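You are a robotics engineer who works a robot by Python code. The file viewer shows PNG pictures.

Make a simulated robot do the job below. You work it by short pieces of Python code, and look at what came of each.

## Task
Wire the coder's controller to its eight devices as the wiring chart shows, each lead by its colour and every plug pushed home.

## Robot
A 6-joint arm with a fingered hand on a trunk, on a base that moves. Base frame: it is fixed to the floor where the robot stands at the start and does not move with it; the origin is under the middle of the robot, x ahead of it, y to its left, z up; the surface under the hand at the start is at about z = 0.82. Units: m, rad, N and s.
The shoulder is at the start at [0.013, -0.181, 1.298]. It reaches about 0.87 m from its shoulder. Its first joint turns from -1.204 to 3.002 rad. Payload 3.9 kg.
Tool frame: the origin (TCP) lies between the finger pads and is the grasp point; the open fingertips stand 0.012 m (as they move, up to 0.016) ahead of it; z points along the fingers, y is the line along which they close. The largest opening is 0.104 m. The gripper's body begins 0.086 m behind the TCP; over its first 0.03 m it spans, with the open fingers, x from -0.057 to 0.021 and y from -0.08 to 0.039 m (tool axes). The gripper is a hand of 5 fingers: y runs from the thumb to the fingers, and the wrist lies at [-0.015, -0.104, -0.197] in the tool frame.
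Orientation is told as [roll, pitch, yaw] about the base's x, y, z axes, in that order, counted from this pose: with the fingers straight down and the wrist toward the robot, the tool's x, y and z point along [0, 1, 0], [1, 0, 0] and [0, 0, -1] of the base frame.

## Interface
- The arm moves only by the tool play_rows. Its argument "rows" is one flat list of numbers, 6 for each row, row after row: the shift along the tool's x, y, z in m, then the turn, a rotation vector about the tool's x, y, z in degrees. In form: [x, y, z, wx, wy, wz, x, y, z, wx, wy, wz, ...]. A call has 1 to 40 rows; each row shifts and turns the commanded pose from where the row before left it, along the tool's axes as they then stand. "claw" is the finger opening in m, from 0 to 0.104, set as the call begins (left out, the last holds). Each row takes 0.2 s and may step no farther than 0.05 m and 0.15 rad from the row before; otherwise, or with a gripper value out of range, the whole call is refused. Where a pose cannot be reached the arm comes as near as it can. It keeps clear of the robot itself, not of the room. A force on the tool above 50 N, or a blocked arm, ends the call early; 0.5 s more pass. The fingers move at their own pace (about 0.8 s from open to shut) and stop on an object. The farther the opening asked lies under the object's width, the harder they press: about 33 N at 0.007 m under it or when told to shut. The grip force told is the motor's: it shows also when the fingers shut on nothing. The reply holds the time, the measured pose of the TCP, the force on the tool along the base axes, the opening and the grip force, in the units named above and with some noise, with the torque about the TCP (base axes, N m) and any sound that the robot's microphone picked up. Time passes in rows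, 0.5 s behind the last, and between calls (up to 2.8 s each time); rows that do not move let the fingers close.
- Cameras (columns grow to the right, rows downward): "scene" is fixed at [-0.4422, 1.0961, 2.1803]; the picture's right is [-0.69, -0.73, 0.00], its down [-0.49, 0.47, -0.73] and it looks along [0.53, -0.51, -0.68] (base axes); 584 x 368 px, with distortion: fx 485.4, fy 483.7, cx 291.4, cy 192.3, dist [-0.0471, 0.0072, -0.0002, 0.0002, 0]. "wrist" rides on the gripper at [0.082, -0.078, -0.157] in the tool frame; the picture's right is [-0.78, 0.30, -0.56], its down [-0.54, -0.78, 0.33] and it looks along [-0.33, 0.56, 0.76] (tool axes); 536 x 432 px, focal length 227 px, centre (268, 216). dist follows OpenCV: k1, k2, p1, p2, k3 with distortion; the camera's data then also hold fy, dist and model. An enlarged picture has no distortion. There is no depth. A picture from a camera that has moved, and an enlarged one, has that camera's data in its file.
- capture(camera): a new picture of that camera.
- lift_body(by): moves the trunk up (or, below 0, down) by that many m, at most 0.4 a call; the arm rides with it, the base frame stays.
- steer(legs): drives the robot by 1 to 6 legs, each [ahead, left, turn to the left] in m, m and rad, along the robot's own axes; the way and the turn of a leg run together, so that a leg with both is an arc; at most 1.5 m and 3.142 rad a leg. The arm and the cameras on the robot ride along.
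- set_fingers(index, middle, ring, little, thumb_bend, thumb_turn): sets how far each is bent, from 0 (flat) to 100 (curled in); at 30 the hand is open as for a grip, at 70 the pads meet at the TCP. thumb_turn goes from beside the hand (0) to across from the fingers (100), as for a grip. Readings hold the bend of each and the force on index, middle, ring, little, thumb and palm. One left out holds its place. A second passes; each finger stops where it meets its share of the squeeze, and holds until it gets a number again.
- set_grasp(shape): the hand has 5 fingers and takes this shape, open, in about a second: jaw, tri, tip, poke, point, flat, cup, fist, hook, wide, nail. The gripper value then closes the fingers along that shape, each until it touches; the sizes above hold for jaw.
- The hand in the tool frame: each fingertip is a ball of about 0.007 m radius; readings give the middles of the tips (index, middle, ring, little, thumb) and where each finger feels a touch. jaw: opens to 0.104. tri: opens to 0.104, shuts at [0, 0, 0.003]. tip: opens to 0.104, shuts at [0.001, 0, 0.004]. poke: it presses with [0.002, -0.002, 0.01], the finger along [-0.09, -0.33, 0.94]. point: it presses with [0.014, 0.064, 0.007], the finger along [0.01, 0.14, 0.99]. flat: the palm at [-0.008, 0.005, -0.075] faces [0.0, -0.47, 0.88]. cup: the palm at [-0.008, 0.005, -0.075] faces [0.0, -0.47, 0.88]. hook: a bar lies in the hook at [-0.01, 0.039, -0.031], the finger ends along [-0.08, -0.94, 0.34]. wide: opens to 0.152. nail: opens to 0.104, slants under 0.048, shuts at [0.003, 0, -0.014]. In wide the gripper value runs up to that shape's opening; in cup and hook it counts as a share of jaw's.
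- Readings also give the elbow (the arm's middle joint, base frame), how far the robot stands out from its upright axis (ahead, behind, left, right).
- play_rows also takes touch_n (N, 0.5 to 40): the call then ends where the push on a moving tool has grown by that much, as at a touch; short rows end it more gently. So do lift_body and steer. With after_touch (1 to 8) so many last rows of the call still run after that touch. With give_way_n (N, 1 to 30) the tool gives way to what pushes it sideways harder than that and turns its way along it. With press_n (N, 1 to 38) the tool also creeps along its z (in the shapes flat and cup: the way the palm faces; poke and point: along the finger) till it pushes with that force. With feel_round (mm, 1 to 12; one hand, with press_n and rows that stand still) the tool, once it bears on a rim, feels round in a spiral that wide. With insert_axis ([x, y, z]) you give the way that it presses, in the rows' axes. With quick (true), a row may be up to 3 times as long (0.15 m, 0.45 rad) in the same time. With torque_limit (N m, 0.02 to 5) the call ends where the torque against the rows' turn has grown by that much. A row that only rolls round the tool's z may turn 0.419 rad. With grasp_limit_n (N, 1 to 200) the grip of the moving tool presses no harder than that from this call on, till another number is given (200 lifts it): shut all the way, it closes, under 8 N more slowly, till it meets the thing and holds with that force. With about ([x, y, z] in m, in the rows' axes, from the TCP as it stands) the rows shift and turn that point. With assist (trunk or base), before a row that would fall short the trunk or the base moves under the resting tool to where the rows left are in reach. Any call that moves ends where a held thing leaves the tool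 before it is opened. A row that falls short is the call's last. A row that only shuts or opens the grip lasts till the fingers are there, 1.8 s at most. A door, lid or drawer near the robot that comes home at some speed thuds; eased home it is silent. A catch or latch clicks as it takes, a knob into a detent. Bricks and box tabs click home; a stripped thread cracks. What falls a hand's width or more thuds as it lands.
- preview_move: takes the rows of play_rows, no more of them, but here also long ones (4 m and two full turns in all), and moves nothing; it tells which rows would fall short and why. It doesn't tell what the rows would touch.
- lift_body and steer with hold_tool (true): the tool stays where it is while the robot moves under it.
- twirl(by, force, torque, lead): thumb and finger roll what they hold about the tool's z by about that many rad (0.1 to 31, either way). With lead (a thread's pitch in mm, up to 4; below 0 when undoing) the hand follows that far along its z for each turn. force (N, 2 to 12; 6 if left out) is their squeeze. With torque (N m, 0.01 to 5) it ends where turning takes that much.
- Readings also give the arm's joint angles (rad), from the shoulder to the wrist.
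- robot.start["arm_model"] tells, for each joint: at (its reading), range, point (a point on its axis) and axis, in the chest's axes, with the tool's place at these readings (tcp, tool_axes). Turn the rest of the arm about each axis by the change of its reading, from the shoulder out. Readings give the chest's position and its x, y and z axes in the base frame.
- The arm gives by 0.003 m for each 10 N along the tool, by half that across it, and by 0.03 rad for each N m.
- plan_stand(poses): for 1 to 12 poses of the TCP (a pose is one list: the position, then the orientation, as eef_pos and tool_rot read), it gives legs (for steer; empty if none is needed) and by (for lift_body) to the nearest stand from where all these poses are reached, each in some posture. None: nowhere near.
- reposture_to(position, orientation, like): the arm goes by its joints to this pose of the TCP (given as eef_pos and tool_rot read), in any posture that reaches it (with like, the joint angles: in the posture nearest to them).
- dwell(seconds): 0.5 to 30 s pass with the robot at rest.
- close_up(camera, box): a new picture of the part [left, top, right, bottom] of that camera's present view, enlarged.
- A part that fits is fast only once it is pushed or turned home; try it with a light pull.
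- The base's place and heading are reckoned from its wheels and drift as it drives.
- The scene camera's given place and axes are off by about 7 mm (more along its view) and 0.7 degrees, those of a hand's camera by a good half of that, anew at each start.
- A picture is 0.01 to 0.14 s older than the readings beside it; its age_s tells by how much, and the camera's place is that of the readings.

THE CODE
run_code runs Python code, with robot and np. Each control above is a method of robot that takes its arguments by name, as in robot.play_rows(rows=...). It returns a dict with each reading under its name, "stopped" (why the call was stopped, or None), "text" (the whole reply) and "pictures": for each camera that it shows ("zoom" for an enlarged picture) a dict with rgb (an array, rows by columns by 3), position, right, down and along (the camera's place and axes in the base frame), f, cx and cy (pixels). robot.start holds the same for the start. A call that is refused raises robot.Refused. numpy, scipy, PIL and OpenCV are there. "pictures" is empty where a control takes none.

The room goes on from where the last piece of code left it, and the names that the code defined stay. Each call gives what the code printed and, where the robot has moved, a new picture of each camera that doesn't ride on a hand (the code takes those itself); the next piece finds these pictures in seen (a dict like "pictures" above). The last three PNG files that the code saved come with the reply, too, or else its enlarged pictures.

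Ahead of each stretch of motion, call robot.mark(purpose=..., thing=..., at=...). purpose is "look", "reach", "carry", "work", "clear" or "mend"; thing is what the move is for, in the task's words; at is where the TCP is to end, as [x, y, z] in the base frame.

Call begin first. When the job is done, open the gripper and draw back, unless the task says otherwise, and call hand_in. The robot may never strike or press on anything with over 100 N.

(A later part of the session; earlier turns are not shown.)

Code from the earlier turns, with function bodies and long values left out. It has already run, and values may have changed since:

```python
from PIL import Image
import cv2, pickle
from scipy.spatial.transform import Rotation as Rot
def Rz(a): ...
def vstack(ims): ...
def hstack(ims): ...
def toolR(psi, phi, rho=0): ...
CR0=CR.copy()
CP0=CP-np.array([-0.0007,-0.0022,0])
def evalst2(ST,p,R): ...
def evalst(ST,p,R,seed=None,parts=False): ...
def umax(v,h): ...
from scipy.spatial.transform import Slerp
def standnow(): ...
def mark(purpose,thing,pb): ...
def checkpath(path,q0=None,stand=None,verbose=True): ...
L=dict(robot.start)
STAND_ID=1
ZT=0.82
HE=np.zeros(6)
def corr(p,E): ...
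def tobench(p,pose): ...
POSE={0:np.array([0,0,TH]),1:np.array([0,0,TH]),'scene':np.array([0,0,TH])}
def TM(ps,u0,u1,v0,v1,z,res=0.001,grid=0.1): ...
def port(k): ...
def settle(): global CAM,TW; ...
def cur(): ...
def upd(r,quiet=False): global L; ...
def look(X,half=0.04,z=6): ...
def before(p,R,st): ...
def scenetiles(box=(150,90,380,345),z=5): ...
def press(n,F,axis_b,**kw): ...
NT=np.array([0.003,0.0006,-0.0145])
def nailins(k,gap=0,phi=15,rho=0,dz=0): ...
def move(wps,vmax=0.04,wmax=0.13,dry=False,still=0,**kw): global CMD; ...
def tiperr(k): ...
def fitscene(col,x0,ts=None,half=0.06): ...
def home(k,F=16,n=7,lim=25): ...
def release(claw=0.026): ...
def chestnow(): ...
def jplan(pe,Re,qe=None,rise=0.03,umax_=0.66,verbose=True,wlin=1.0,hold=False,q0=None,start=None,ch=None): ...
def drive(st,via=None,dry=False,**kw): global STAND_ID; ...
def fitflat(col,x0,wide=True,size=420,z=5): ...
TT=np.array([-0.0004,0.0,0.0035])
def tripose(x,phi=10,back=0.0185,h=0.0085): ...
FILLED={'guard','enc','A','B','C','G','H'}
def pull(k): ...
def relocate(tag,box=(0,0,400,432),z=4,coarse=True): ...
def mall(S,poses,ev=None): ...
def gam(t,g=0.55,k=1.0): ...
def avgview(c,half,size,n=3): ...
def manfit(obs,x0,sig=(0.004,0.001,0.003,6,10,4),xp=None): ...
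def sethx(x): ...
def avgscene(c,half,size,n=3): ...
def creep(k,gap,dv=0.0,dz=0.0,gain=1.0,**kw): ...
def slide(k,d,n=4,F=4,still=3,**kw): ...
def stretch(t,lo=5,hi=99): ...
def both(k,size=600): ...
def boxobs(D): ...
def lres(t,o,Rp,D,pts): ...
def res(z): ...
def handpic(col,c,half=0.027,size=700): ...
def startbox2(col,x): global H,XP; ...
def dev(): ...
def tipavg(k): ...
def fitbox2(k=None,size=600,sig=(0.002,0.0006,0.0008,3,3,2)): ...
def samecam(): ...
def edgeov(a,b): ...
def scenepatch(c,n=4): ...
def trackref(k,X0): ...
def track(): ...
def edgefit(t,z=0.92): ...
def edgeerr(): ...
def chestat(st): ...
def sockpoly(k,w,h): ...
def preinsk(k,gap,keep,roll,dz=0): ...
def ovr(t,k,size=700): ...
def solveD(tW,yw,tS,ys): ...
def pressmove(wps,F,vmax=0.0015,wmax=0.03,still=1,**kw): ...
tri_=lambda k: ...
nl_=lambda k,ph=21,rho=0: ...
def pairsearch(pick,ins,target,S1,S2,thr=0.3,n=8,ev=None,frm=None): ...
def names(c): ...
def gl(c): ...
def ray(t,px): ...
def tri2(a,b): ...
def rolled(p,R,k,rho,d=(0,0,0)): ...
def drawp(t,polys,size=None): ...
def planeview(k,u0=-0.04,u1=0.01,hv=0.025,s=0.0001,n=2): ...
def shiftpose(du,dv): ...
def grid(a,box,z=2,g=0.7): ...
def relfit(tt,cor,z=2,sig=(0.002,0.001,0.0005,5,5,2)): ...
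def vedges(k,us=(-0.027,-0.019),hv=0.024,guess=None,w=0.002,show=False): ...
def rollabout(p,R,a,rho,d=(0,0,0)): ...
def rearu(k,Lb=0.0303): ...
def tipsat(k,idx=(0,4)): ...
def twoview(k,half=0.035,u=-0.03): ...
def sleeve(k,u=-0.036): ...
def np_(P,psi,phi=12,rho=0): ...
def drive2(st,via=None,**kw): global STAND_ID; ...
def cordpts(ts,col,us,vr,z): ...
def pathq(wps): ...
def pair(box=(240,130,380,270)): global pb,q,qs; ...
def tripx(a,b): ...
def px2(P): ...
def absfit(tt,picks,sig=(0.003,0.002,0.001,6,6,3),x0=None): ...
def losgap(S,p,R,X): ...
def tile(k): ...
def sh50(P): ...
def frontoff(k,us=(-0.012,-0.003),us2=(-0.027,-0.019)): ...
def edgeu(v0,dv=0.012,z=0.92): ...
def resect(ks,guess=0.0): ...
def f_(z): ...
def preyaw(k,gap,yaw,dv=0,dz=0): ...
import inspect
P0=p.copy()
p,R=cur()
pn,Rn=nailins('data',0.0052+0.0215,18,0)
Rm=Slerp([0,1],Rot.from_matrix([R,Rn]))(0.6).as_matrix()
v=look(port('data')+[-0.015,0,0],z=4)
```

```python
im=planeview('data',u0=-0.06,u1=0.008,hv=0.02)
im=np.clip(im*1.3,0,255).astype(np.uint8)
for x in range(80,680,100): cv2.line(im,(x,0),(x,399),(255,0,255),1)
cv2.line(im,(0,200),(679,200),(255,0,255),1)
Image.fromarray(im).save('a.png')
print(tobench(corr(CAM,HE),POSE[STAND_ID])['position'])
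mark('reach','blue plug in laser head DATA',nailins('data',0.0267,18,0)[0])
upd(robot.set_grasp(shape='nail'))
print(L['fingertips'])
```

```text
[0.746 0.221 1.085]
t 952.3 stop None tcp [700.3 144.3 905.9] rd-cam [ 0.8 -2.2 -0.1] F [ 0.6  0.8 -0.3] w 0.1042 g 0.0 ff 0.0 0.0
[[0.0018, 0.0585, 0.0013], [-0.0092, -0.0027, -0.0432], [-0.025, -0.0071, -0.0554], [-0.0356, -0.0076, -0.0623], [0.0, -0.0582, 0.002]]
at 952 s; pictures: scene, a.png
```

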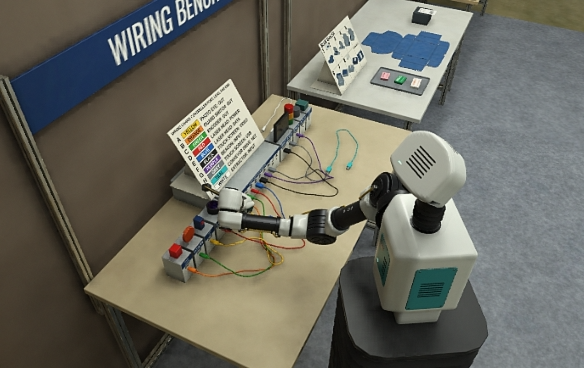

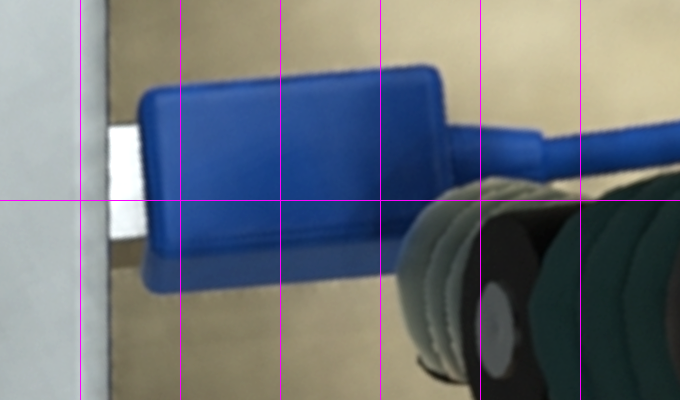

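```python
pn,Rn=nailins('data',0.0052+0.0215,18,0); pn=pn+[0,-0.0046,0]
move([(pn+[0,0,0.032],Rn,0.005),(pn+[0,0,0.017],Rn,0.01)],claw=0.0125,wmax=0.05)
p,R=cur(); T=[p+R@np.array(L['fingertips'][i]) for i in (0,4)]; print(((np.array(T)-port('data'))*1000).round(1))
im=planeview('data',u0=-0.06,u1=0.008,hv=0.02)
im=np.clip(im*1.3,0,255).astype(np.uint8)
for x in range(80,680,100): cv2.line(im,(x,0),(x,399),(255,0,255),1)
cv2.line(im,(0,200),(679,200),(255,0,255),1)
Image.fromarray(im).save('a.png'); print(tobench(corr(CAM,HE),POSE[STAND_ID])['position'])
```

```text
t 954.2 stop None tcp [691.8 140.2 873. ] rd-cam [ 0.9 -0.3 -0.1] F [ 0.4 -0.8  0.1] w 0.0159 g 2.8 ff 0.1 0.0
    miss mm [-1.2 -0.3 -0.9] deg [-0.23  0.06  0.02] margin 0.31
[[-44.9 -18.1  16.1]
 [-46.   13.3  17.6]]
[0.72  0.217 1.055]
at 954 s; pictures: scene, a.png
```

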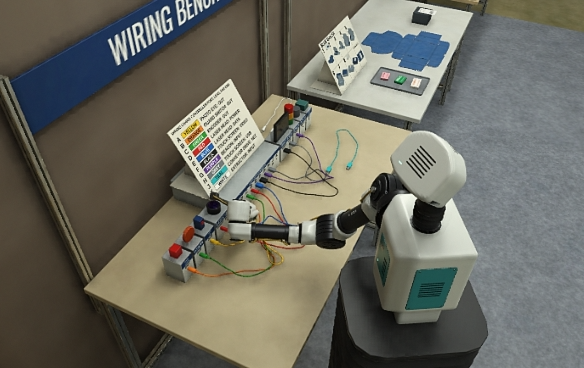

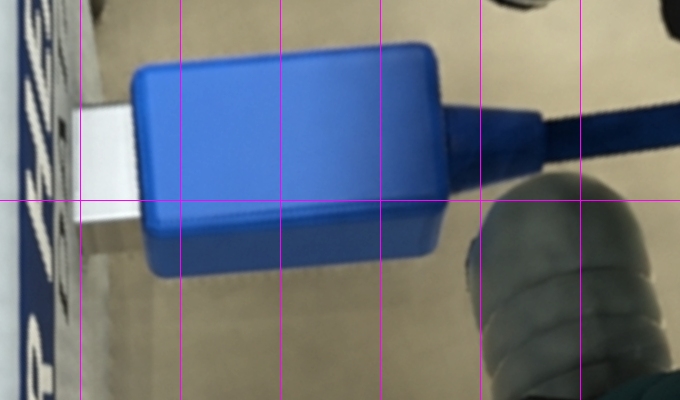

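```python
settle()
im=planeview('data',u0=-0.07,u1=0.008,hv=0.035)
im=np.clip(im*1.3,0,255).astype(np.uint8)
for x in range(80,780,100): cv2.line(im,(x,0),(x,699),(255,0,255),1)
cv2.line(im,(0,350),(779,350),(255,0,255),1)
Image.fromarray(im).save('a.png'); print(tobench(corr(CAM,HE),POSE[STAND_ID])['position']-port('data'),cur()[0]-port('data'))
```

```text
[-0.015  0.072  0.184] [-0.043 -0.004  0.002]
at 954 s; pictures: a.png
```

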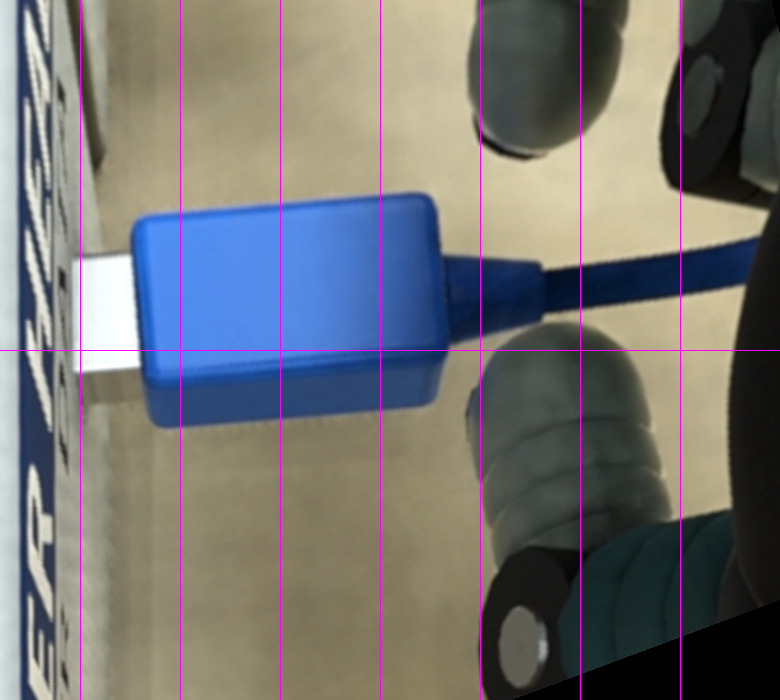

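```python
p,R=cur()
r=move([(p+[-0.0003,-0.0008,-0.0165],R)],vmax=0.005,touch_n=3)
p,R=cur(); T=[p+R@np.array(L['fingertips'][i]) for i in (0,4)]; print(((np.array(T)-port('data'))*1000).round(1))
if not r['stopped']:
    mark('work','blue plug in laser head DATA',p+[0.008,0.003,0])
    move([(p+[0.0,0.0022,0],R)],vmax=0.001,claw=0.0,grasp_limit_n=10)
    p,R=cur(); T=[p+R@np.array(L['fingertips'][i]) for i in (0,4)]; print(((np.array(T)-port('data'))*1000).round(1))
im=planeview('data',u0=-0.07,u1=0.008,hv=0.025)
im=np.clip(im*1.3,0,255).astype(np.uint8)
for x in range(80,780,100): cv2.line(im,(x,0),(x,499),(255,0,255),1)
cv2.line(im,(0,250),(779,250),(255,0,255),1)
Image.fromarray(im).save('a.png'); print(tobench(corr(CAM,HE),POSE[STAND_ID])['position']-port('data'),cur()[0]-port('data'))
```

```text
t 955.8 stop stopped in row 5: the force on the tool changed by as much as was asked; the commanded pose now lies on the row's line, as far along as the tool got tcp [692.2 140.7 859.4] rd-cam [ 0.5 -2.5  0.6] F [-0.9  0.1  0.3] w 0.013 g 0.1 ff 0.0 0.0
    ["stopped in row 5: the force on the tool changed by as much as was asked; the commanded pose now lies on the row's line, as far along as the tool got"]
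    miss mm [0.7 1.3 2.9] deg [ 0.02  0.04 -0.  ] margin 0.43
[[-44.7 -17.    2.9]
 [-44.4  11.6   3.9]]
[-0.015  0.073  0.171] [-0.043 -0.004 -0.011]
at 956 s; pictures: scene, a.png
```

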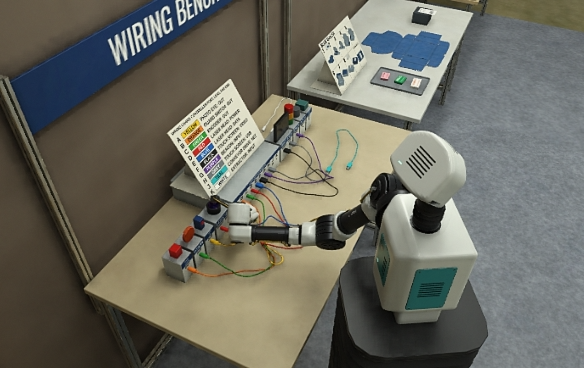

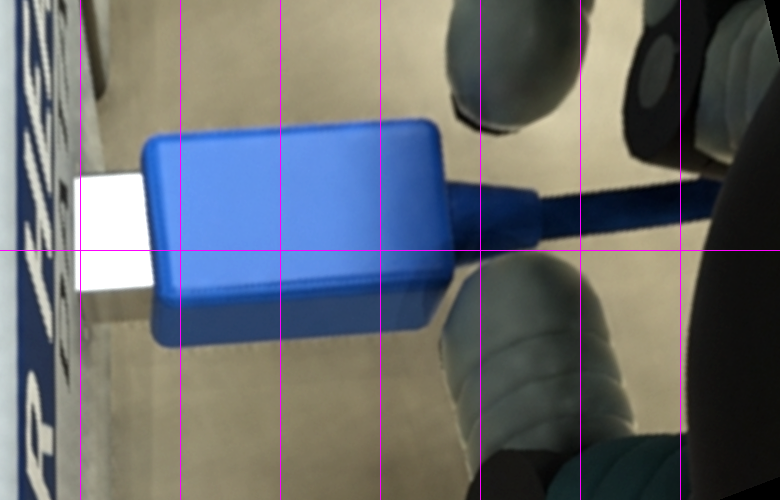

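```python
v=look(port('data')+[-0.04,0,0],z=2.5); Image.fromarray(v['rgb']).save('a.png')
print(L['text'])
```

```text
time_s: 955.8
eef_pos: [0.5918, 0.3754, 0.86]
tool_rot: [0.314, -0.006, -1.18]
force: [-0.9, -0.3, 0.3]
ft_torque: [0.01, 0.02, 0.01]
gripper_width: 0.013
grasp_force: 0.1
shape: nail
bend: [73.0, 93.0, 95.0, 96.0, 50.0, 100.0]
finger forces: [0.0, 0.1, 0.1, 0.1, 0.0, 0.0]
fingertips: [[0.0025, 0.0132, -0.0139], [-0.0084, -0.0038, -0.0464], [-0.0254, -0.0067, -0.055], [-0.0356, -0.0079, -0.0608], [0.0032, -0.0154, -0.0149]]
joint angles: [0.339, 0.398, 0.0, 1.187, -0.342, -1.55, 2.073]
elbow: [0.2235, 0.2759, 1.0408]
joints allow a turn about the tool's z of: [1.222, -4.014]
trunk travel left (down, up): [-0.42, 0.037]
robot x, y, heading: [-0.1068, 0.3525, 0.924]
stands out: [0.477, 0.305, 0.284, 0.592]
chest position: [-0.1224, 0.3267, 1.316]
chest axes: [[0.6066, 0.795, -0.0053], [-0.795, 0.6066, 0.0034], [0.006, 0.0022, 1.0]]
stopped in row 5: the force on the tool changed by as much as was asked; the commanded pose now lies on the row's line, as far along as the tool got
at 956 s; pictures: a.png
```

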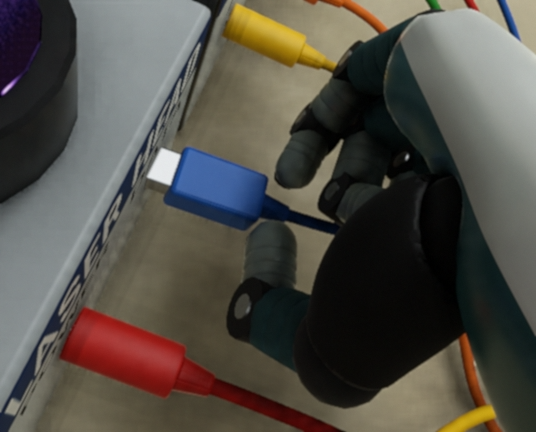

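```python
p,R=cur()
r=move([(p+[-0.001,-0.0003,-0.0032],R)],vmax=0.002,touch_n=3)
p,R=cur(); T=[p+R@np.array(L['fingertips'][i]) for i in (0,4)]; print(((np.array(T)-port('data'))*1000).round(1))
if not r['stopped']:
    mark('work','blue plug in laser head DATA',p+[0.008,0.002,0])
    move([(p+[0.0,0.0012,0],R)],vmax=0.0005,claw=0.0,grasp_limit_n=10)
    p,R=cur(); T=[p+R@np.array(L['fingertips'][i]) for i in (0,4)]; print(((np.array(T)-port('data'))*1000).round(1))
def pvshow(k,name='a.png',hv=0.025):
    im=planeview(k,u0=-0.07,u1=0.008,hv=hv)
    im=np.clip(im*1.3,0,255).astype(np.uint8); n=int(hv*1e4)
    for x in range(80,780,100): cv2.line(im,(x,0),(x,2*n),(255,0,255),1)
    cv2.line(im,(0,n),(779,n),(255,0,255),1)
    Image.fromarray(im).save(name); print('cam-port',(tobench(corr(CAM,HE),POSE[STAND_ID])['position']-port(k)).round(4),'tcp-port',(cur()[0]-port(k)).round(4))
pvshow('data')
```

```text
t 957.1 stop None tcp [690.3 139.9 856.7] rd-cam [ 1.5 -1.5  0.4] F [1.1 0.6 0.4] w 0.0127 g 0.2 ff 0.0 0.0
    miss mm [-0.8 -0.5  0.6] deg [ 0.08 -0.06  0.02] margin 0.47
[[-46.6 -17.7   0.2]
 [-47.3   9.3   0.6]]
t 959.1 stop None tcp [689.9 141.5 858.5] rd-cam [ 2.5 -2.6  0.3] F [-1.   0.2 -0.1] w 0.004 g 5.1 ff 3.3 2.6
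    ['touch: [[0.0045, 0.002, -0.009], -, -, -, [0.0074, -0.0065, -0.009]]']
    miss mm [-0.4  0.3  1.8] deg [-0.11  0.   -0.04] margin 0.47
[[-45.   -8.9   2.7]
 [-47.3   6.9   3.8]]
cam-port [-0.017  0.073  0.17 ] tcp-port [-0.045 -0.003 -0.012]
at 959 s; pictures: scene, a.png
```

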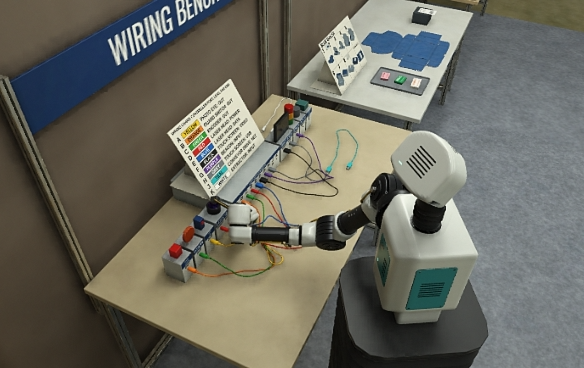

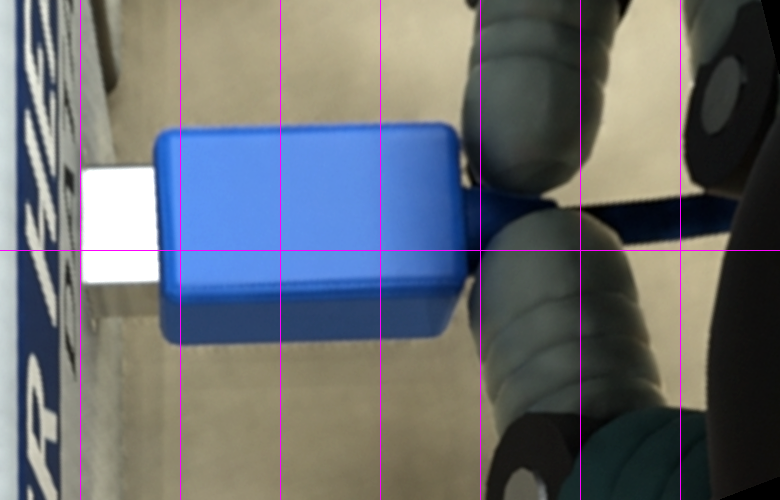

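```python
p0=cur()[0]
r=press(5,13,[1,0,0],claw=0.0,grasp_limit_n=24); d=cur()[0]-p0; print((d*1000).round(1))
if d[0]>0.0015 and abs(d[2])<0.004:
    r=press(7,26,[1,0,0]); d=cur()[0]-p0; print((d*1000).round(1))
pvshow('data')
```

```text
t 960.4 stop None tcp [692.9 140.7 858.4] rd-cam [ 0.1 -1.5 -1.5] F [-12.3   0.6   0.7] w 0.0021 g 24.3 ff 24.4 20.2
    ['mean force: [-7.45, -3.26, 0.46]', 'touch: [[0.0027, 0.003, -0.0082], -, -, -, [0.0053, -0.005, -0.0085]]']
[ 3.  -0.8 -0.1]
t 962.0 stop None tcp [694.9 140.3 856.7] rd-cam [ 1.4 -1.7  0.9] F [-26.9   1.5   3.5] w 0.0027 g 23.8 ff 36.7 22.9
    ['mean force: [-21.05, -7.66, 2.63]', 'touch: [[0.0029, 0.0031, -0.0077], -, -, -, [0.0062, -0.0048, -0.0093]]']
[ 5.  -1.2 -1.8]
cam-port [-0.011  0.072  0.168] tcp-port [-0.04  -0.004 -0.014]
at 962 s; pictures: scene, a.png
```

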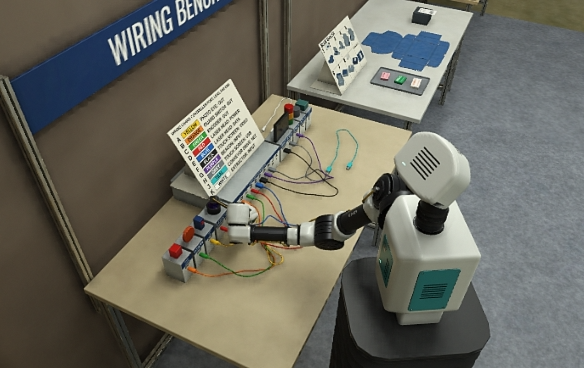

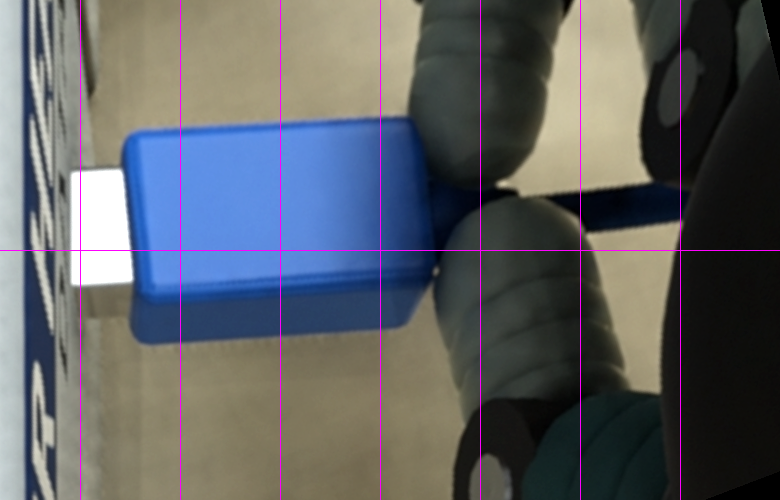

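```python
p,R=cur(); d=R.T@np.array([0,0.0014,0.002]); n=4
rows=list(np.tile(np.r_[d/n,0,0,0],n))+[0.]*6*3
p0=p.copy()
r=upd(robot.play_rows(rows=[float(x) for x in rows],press_n=27,insert_axis=[float(q) for q in R.T@np.array([1.,0,0])])); print(((cur()[0]-p0)*1000).round(1))
pvshow('data')
```

```text
t 963.6 stop None tcp [698.1 141.3 858.7] rd-cam [ 2.5 -1.9  1.5] F [-21.8  -0.5   0.8] w 0.0025 g 24.1 ff 32.0 20.7
    ['mean force: [-20.11, -8.16, 2.06]', 'touch: [[0.0045, 0.0037, -0.0079], -, -, -, [0.0051, -0.005, -0.0065]]', 'heard: snap']
[3.2 1.  2. ]
cam-port [-0.008  0.073  0.17 ] tcp-port [-0.037 -0.003 -0.012]
at 964 s; pictures: scene, a.png
```

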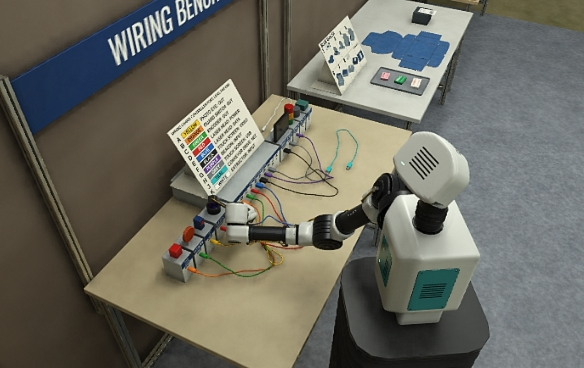

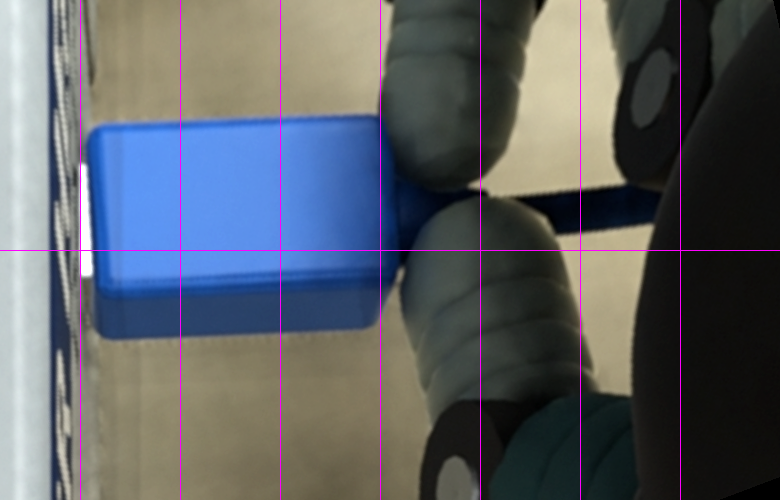

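```python
p,R=cur(); d=R.T@np.array([0,0.0007,0.0003]); n=2
rows=list(np.tile(np.r_[d/n,0,0,0],n))+[0.]*6*1
p0=p.copy()
r=upd(robot.play_rows(rows=[float(x) for x in rows],press_n=25,insert_axis=[float(q) for q in R.T@np.array([1.,0,0])])); print(((cur()[0]-p0)*1000).round(1))
pvshow('data','b.png')
r=press(7,3,[-1,0,0]); print(((cur()[0]-p0)*1000).round(1))
pvshow('data')
```

```text
t 964.4 stop None tcp [698.7 142.5 859.8] rd-cam [ 2.  -3.   0.4] F [-26.6   0.5   3.1] w 0.0025 g 23.9 ff 36.0 21.1
    ['touch: [[0.0043, 0.0044, -0.0065], -, -, -, [0.0066, -0.0049, -0.0085]]']
[0.6 1.2 1.2]
cam-port [-0.007  0.074  0.171] tcp-port [-0.036 -0.002 -0.011]
t 966.3 stop None tcp [690.7 144.1 859.2] rd-cam [ 1.1 -2.4 -0.8] F [-1.4 -0.3 -0.1] w 0.0 g 10.4 ff 11.0 9.3
    ['mean force: [-2.49, -1.17, 0.13]', 'touch: [[0.008, 0.0024, -0.007], -, -, -, [0.008, -0.0042, -0.0072]]']
[-7.4  2.8  0.5]
cam-port [-0.016  0.076  0.171] tcp-port [-0.044 -0.    -0.011]
at 966 s; pictures: scene, b.png, a.png
```

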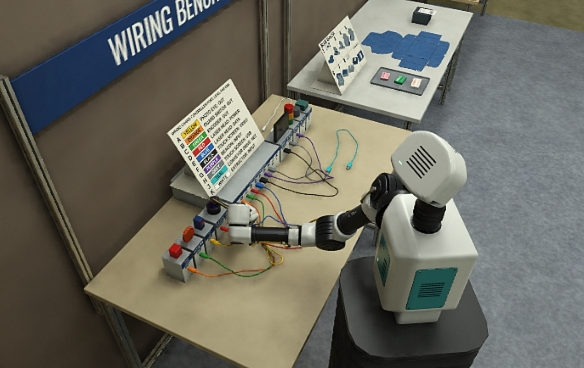

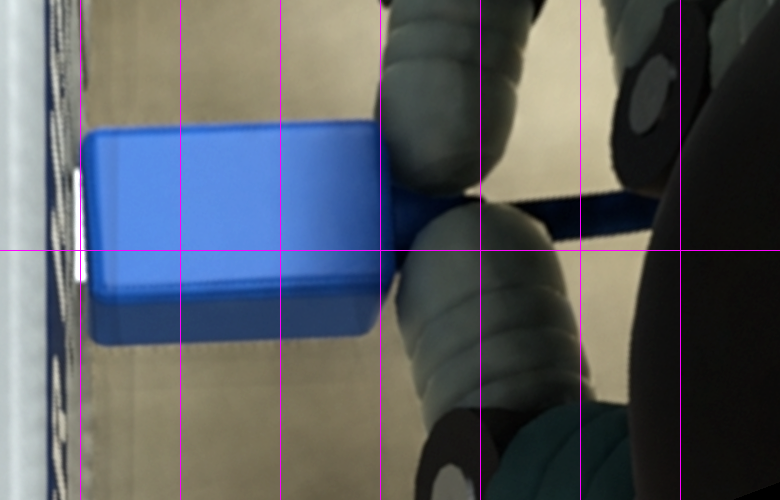

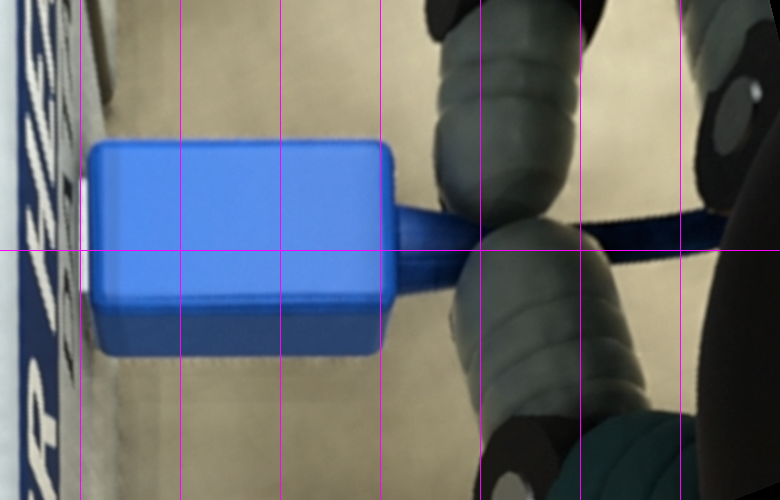

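```python
r=press(4,3,[-1,0,0]); print(((cur()[0]-p0)*1000).round(1))
pvshow('data','b.png')
FILLED.add('data')
p,R=cur(); mark('clear','blue lead at laser head DATA',p+[-0.01,0,0.06])
upd(robot.play_rows(rows=[0.]*6,claw=0.011))
p,R=cur()
move([(p+[-0.002,0,0.02],R,0.012),(p+[-0.02,0,0.075],R,0.03)])
pvshow('data')
```

```text
t 967.6 stop None tcp [690.5 144.5 860.3] rd-cam [ 1.1 -2.1 -1.2] F [ 3.3 -0.8  0.4] w 0.0 g 23.8 ff 17.2 17.0
    ['mean force: [2.24, 0.77, -0.25]', 'touch: [[0.0072, 0.002, -0.0073], -, -, -, [0.008, -0.004, -0.0078]]']
[-7.6  3.2  1.6]
cam-port [-0.017  0.076  0.172] tcp-port [-0.044 -0.    -0.01 ]
t 969.2 stop None tcp [690.1 144.4 860.3] rd-cam [ 1.2 -2.2 -1.2] F [0.  0.5 0.3] w 0.0125 g 0.1 ff 0.0 0.1
    ['mean force: [0.41, 0.02, -0.29]']
t 970.9 stop None tcp [669.6 143.5 935.8] rd-cam [ 1.5 -2.8 -0.3] F [-0.  -0.5  0.2] w 0.0126 g 0.1 ff 0.0 0.0
    miss mm [-0.5 -0.9  0.5] deg [-0.02  0.12 -0.08] margin 0.21
cam-port [-0.037  0.075  0.247] tcp-port [-0.065 -0.001  0.065]
at 971 s; pictures: scene, b.png, a.png
```

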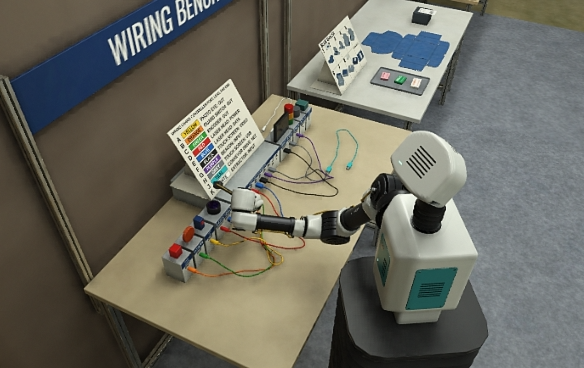

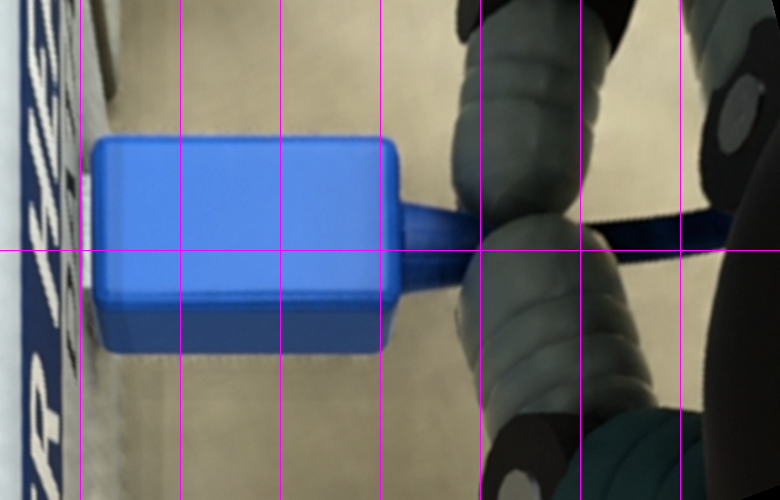

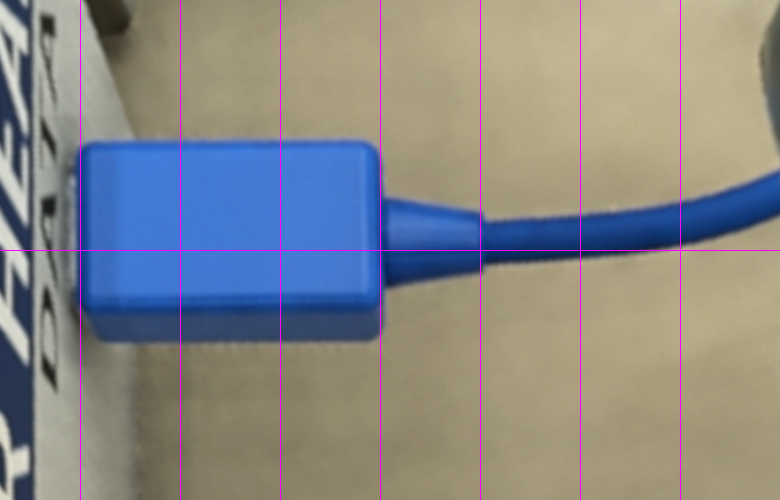

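```python
ims=[]
for k in ['guard','enc','photo','power','data','A','B','C','D','E']:
    try:
        v=look(port(k)+[-0.015,0,0],z=6); im=Image.fromarray(v['rgb']).resize((357,288)); a=np.array(im); cv2.putText(a,k,(5,25),0,0.9,(255,0,255),2); ims.append(Image.fromarray(a))
    except Exception as e: print(k,e)
vstack([hstack(ims[:5]),hstack(ims[5:])]).save('a.png')
q=robot.close_up(camera='scene',box=[245,90,405,215])['pictures']['zoom']; Image.fromarray(q['rgb']).resize((1168,912)).save('b.png')
```

```text
at 971 s; pictures: a.png, b.png
```

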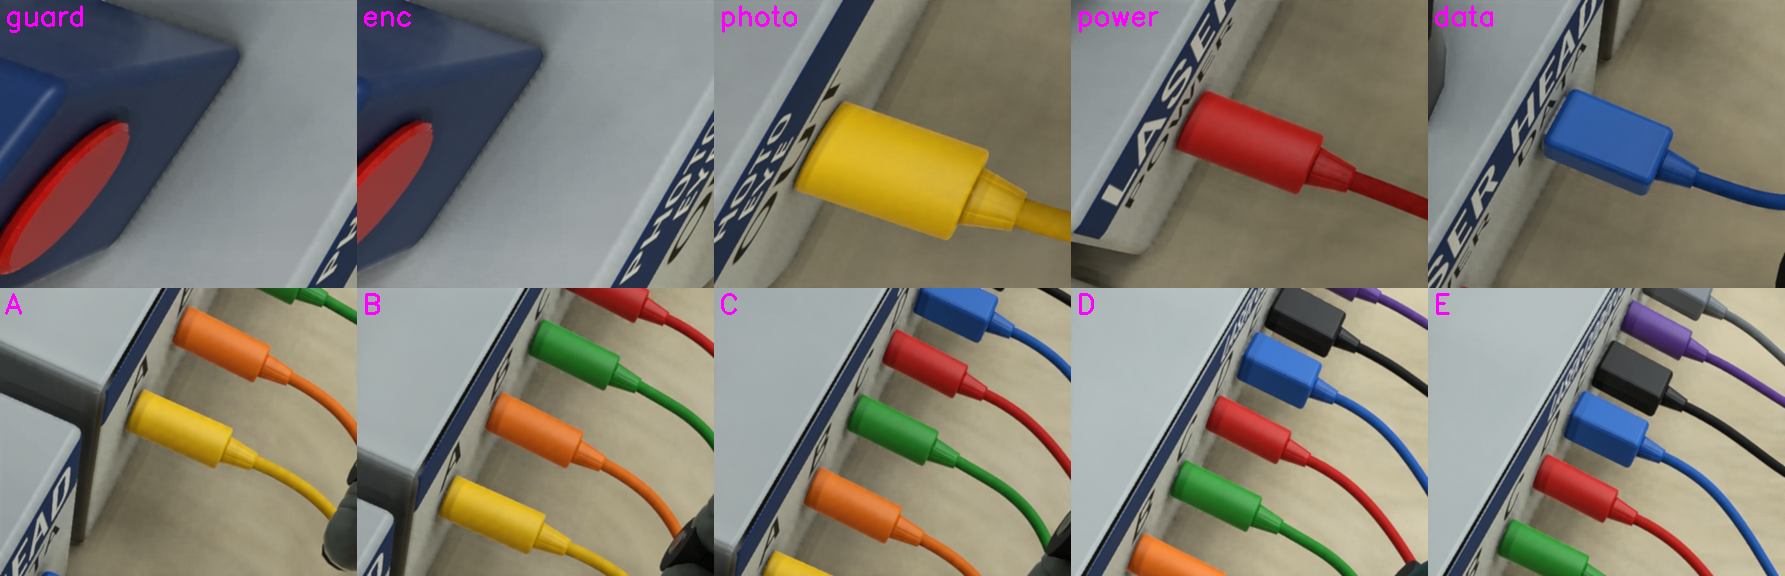

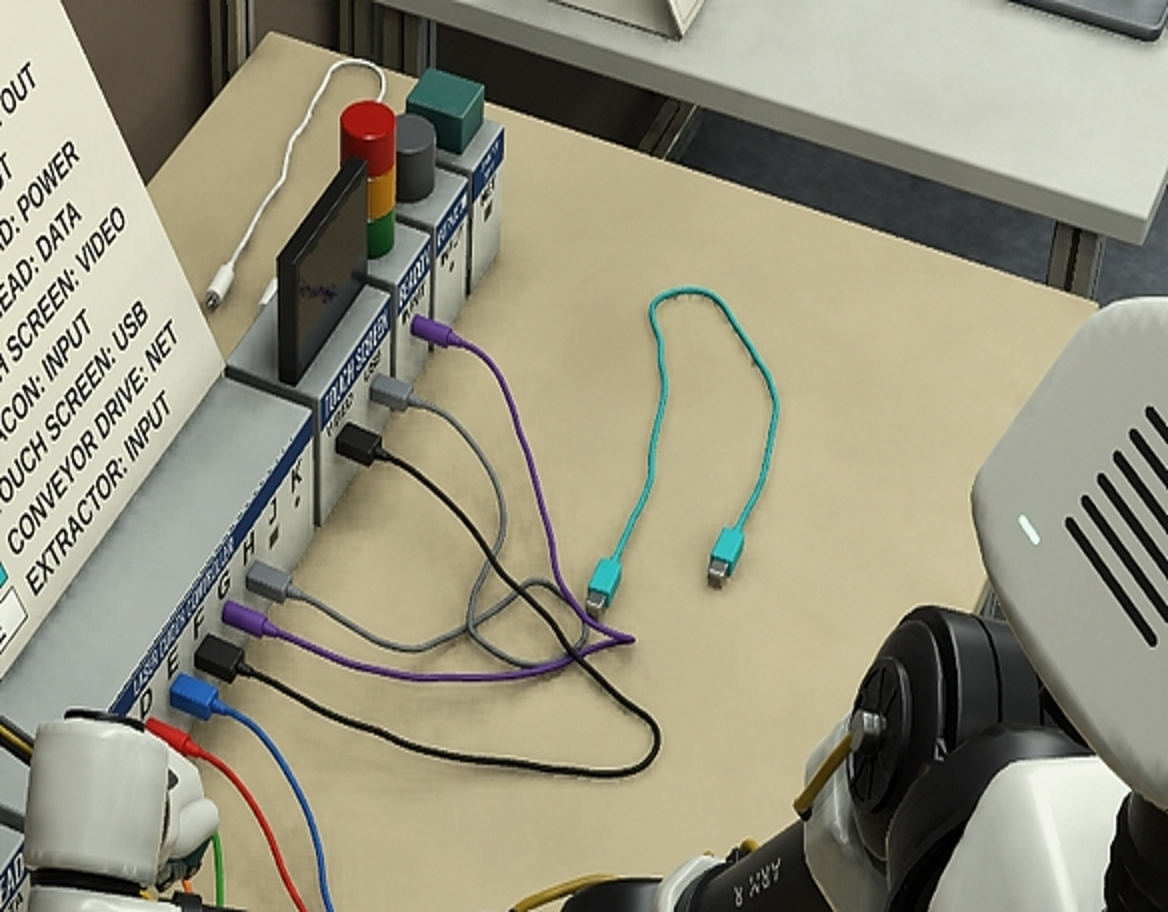

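```python
SN=scenetiles(box=(250,90,390,220),z=6)
m=TM(SN,0.33,1.04,-0.80,-0.05,ZT+0.004,res=0.0007)
(m if isinstance(m,Image.Image) else Image.fromarray(m)).save('a.png')
xT1,o1=fitscene('teal',[0.517,-0.32,90]); xT2,o2=fitscene('teal',[0.452,-0.39,92]); hstack([o1,o2]).save('b.png')
```

```text
teal [ 522.3 -319.3] 92.4 85 0.25
teal [ 452.  -386.5] 91.5 86 0.16
at 971 s; pictures: a.png, b.png
```

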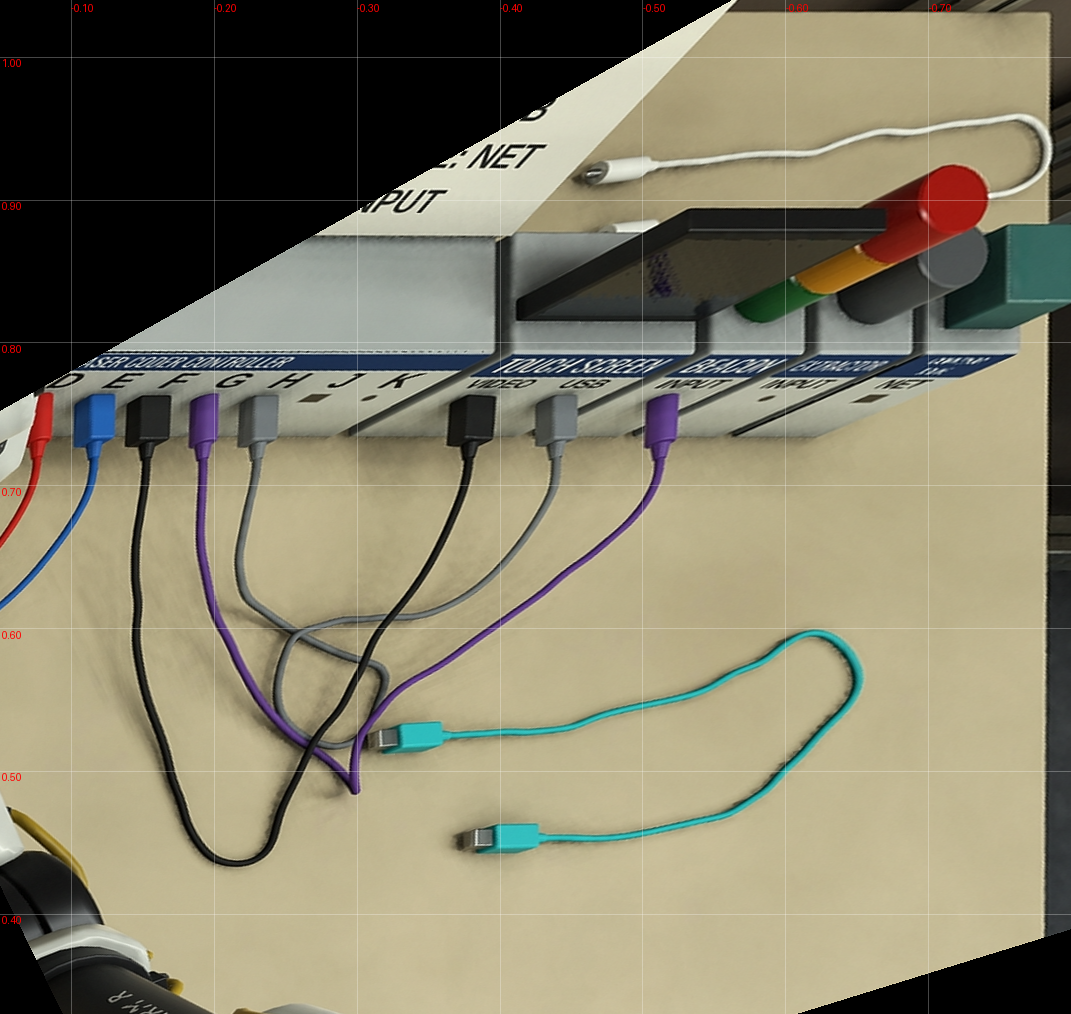

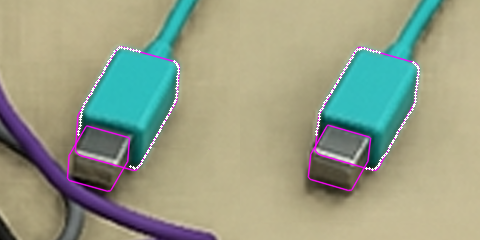

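```python
def triins(k,gap,phi=2,back=0.0178):
    R=toolR(0,phi); return port(k)+[-gap-back,0,0.0015]-R@TT,R
S=np.array([[umax(v,h)-du,v,h,l] for h in (15,20,25,30,35,40,45) for v in np.arange(-0.48,-0.1,0.02) for du in (0,) for l in (0.02,-0.02)])
pk=tripose(xT1,2,0.0178); pk=[pk,(pk[0]+[0,0,0.07],pk[1])]
ins=[triins('conv',0.004),triins('conv',0.05),(triins('conv',0.02)[0]+[0,0,0.03],triins('conv',0.02)[1]),nailins('conv',0.0215,18)]
m1=mall(S,pk,evalst2); m2=mall(S,ins,evalst2)
o=np.argsort(-np.minimum(m1,m2))[:14]
for i in o: print(S[i].round(3),m1[i].round(2),m2[i].round(2))
print(standnow())
```

```text
[ 0.045 -0.2   30.     0.02 ] 0.31 0.32
[ 0.043 -0.24  35.     0.02 ] 0.3 0.31
[ 0.043 -0.22  35.     0.02 ] 0.28 0.35
[ 0.045 -0.22  30.     0.02 ] 0.28 0.36
[ 0.041 -0.26  40.     0.02 ] 0.27 0.28
[ 0.045 -0.18  30.     0.02 ] 0.31 0.26
[ 0.041 -0.3   45.     0.02 ] 0.27 0.25
[ 0.048 -0.2   25.    -0.02 ] 0.25 0.32
[ 0.041 -0.28  45.     0.02 ] 0.25 0.25
[ 0.041 -0.28  40.     0.02 ] 0.28 0.24
[ 0.041 -0.24  40.     0.02 ] 0.24 0.32
[ 0.048 -0.18  25.    -0.02 ] 0.24 0.34
[ 0.045 -0.22  30.    -0.02 ] 0.22 0.26
[ 0.048 -0.16  25.    -0.02 ] 0.21 0.28
[ 0.038  0.383 30.531  0.02 ]
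at 971 s; pictures: none, as the robot has not moved
```

```python
def chestat(st):
    Rb=Rz(np.radians(st[2])); return Rb@(CP0+[0,0,st[3]])+[st[0],st[1],0],Rb@CR0
for st in ([0.045,-0.21,30,0.02],[0.043,-0.23,35,0.02]):
    q0=evalst2([st],pk[0][0]+[0,0,0.03],pk[0][1]); q1=evalst2([st],*triins('conv',0.06))
    print(st,q0[0].round(2),q0[1].round(2),q1[0].round(2),q1[1].round(2))
    wp=jplan(*triins('conv',0.06),qe=q1[1][0],q0=q0[1][0],start=(pk[0][0]+[0,0,0.03],pk[0][1]),ch=chestat(st),hold=True,rise=0.01)
    for g in (0.03,0.0): 
        al,Q,W=evalst([st],*triins('conv',g),seed=q1[1],parts=True); print(al.round(2),Q.round(2))
st=[0.045,-0.21,30,0.02]
hp,hR=before(pk[0][0]+[0,0,0.105],pk[0][1],st); print(hp)
wp=jplan(hp,hR,rise=0.01); move(wp,dry=True)
```

```text
[0.045, -0.21, 30, 0.02] [0.42] [[-0.33  0.42  0.    2.09  0.   -1.19  0.75]] [0.36] [[ 0.22  0.73  0.    1.19  0.08 -1.65  1.86]]
jplan qe [ 0.22  0.73  1.19  0.08 -1.65  1.86] min sv 0.072 flips 0 elbow 1.02 col 0.14 max tilt 2
[[0.523, -0.337, 0.863], [0.545, -0.38, 0.871], [0.568, -0.423, 0.877], [0.591, -0.467, 0.878], [0.612, -0.51, 0.879], [0.636, -0.553, 0.879], [0.657, -0.596, 0.876]]
[[1.54 1.08 0.63 2.84 0.44 1.22 1.02 0.5  0.8 ]] [[ 0.39  0.68  0.    0.98 -0.02 -1.56  1.78]]
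[[1.75 1.03 0.34 2.73 0.57 1.27 1.13 0.31 0.82]] [[ 0.6   0.63  0.    0.69 -0.13 -1.43  1.73]]
[0.043, -0.23, 35, 0.02] [0.4] [[-0.4   0.48  0.    2.11 -0.03 -1.19  0.89]] [0.32] [[ 0.06  0.83  0.    1.31  0.24 -1.68  2.  ]]
jplan qe [ 0.06  0.83  1.31  0.24 -1.68  2.  ] min sv 0.062 flips 0 elbow 1.04 col 0.16 max tilt 2
[[0.523, -0.337, 0.863], [0.545, -0.38, 0.871], [0.568, -0.423, 0.877], [0.591, -0.467, 0.878], [0.612, -0.51, 0.879], [0.636, -0.552, 0.879], [0.657, -0.596, 0.876]]
[[1.39 1.17 0.75 2.74 0.38 1.11 1.04 0.49 0.9 ]] [[ 0.24  0.77  0.    1.1   0.13 -1.62  1.89]]
[[1.59 1.12 0.5  2.86 0.48 1.2  1.09 0.38 0.87]] [[ 0.44  0.72  0.    0.85  0.01 -1.52  1.8 ]]
[0.517 0.261 0.938]
jplan qe [-0.29  0.55  2.28  0.1  -1.42  0.82] min sv 0.052 flips 0 elbow 1.02 col 0.16 max tilt 18
[[0.67, 0.144, 0.936], [0.644, 0.163, 0.944], [0.619, 0.183, 0.947], [0.594, 0.202, 0.946], [0.568, 0.222, 0.947], [0.543, 0.241, 0.945], [0.517, 0.261, 0.938]]
path n 15 margin 0.21 err 0.0000 elbow z 1.024 maxdq 0.09 qend [-0.29  0.55  2.28  0.1  -1.42  0.82]
every row is in reach
at 971 s; pictures: scene
```

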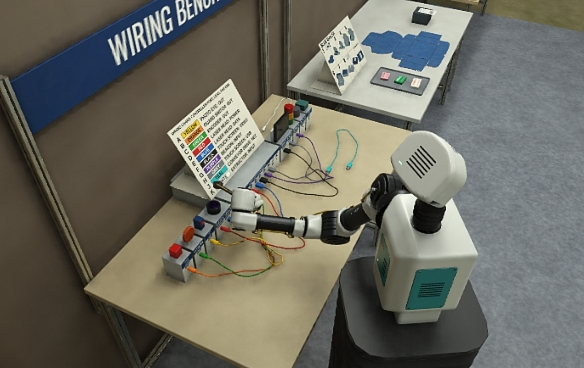

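```python
mark('reach','teal lead, first plug',pk[0][0])
move(wp)
upd(robot.set_grasp(shape='tri'))
drive(st)
Image.fromarray(CAM['rgb']).save('a.png')
```

```text
t 975.0 stop None tcp [517.7 257.6 936.1] rd-cam [ 0.6  0.4 -1.1] F [-0.5 -0.6  1.5] w 0.0126 g 0.0 ff 0.1 0.0
    miss mm [ 0.5 -3.4 -1.5] deg [-0.06 -0.28  0.29] margin 0.21
t 975.9 stop None tcp [517.7 257.7 936.1] rd-cam [ 0.6  0.4 -1.1] F [-0.2 -0.7  0.4] w 0.096 g 0.2 ff 0.1 0.1
   drive clearance 0.021 tcp u 0.518..0.523 end [ 0.523 -0.34   0.936]
t 981.5 stop None tcp [ 522.5 -340.4  935.6] rd-cam [ 1.  -0.   0.3] F [ 0.2 -0.7 -0.5] w 0.0979 g 0.0 ff 0.0 0.0
   stand [ 0.039 -0.208 29.041  0.02 ]
at 982 s; pictures: scene, a.png
```

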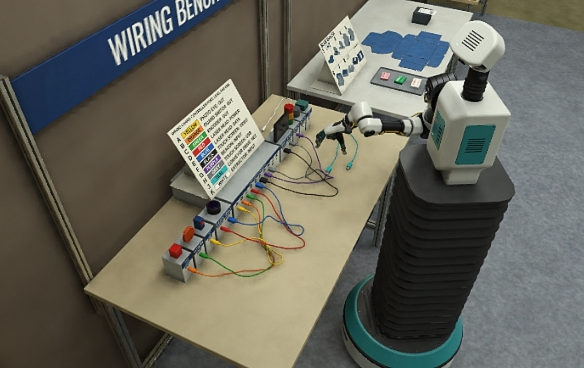

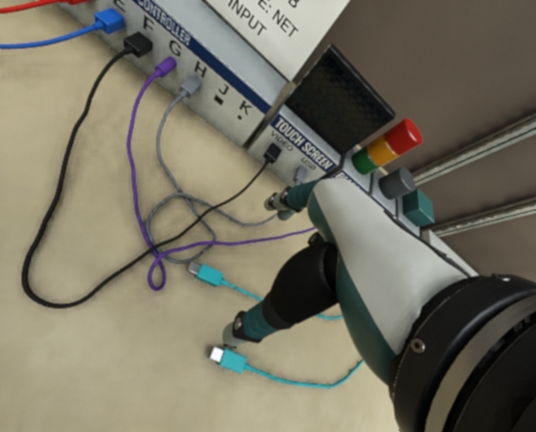

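```python
v=relocate('t1'); settle(); print(standnow(),cur()[0])
x,ov=fitflat('teal',xT1); ov.save('a.png')
Image.fromarray(look([0.53,-0.33,0.83],z=3)['rgb']).resize((1072,864)).save('b.png')
```

```text
coarse score 1.9 of 3: yaw -0.2 du 1 dv -6
located; shift mm [0.1 0.4] yaw 0.01 stand [ 0.04  -0.212 28.85   0.02 ] resid dv,dz {'J': (-0.0, 0.0), 'K': (0.0, -0.0)}
[ 0.04  -0.212 28.85   0.02 ] [ 0.523 -0.346  0.936]
flat fit [ 522.3 -321.    92.9] n 94 good 89 rms 0.09 6
at 988 s; pictures: a.png, b.png
```

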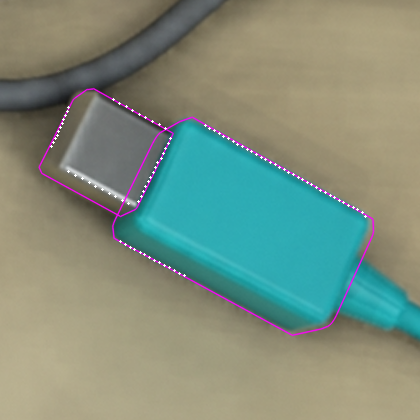

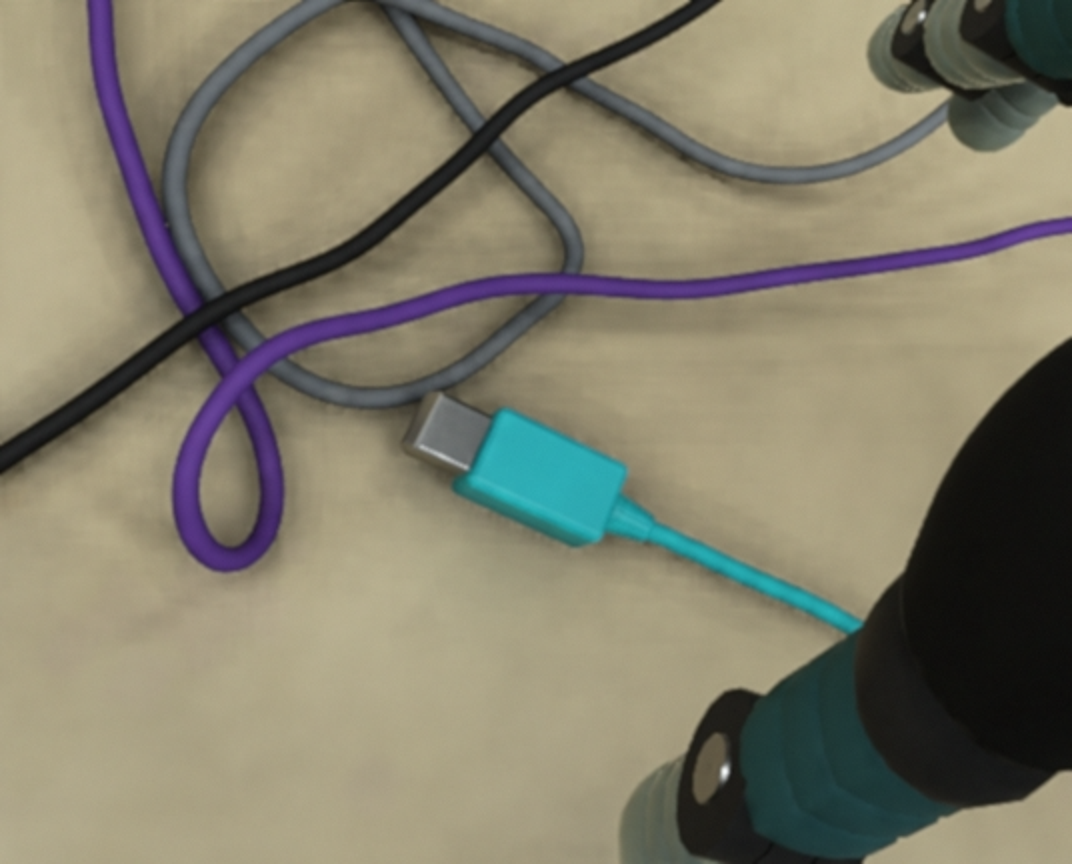

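```python
xT1=x.copy()
```

```text
at 988 s; pictures: none, as the robot has not moved
```

```python
SN=scenetiles(box=(270,130,370,200),z=6); W=[look([0.55,-0.33,0.83],z=3)]
rows_=[]
for z in (0.822,0.835,0.85):
    a=TM(W,0.47,0.62,-0.43,-0.24,z,res=0.0004,grid=0.02); b=TM(SN,0.47,0.62,-0.43,-0.24,z,res=0.0004,grid=0.02)
    rows_.append(hstack([a,b,Image.blend(a,b,0.5)]))
vstack(rows_).save('a.png')
```

```text
at 990 s; pictures: a.png
```

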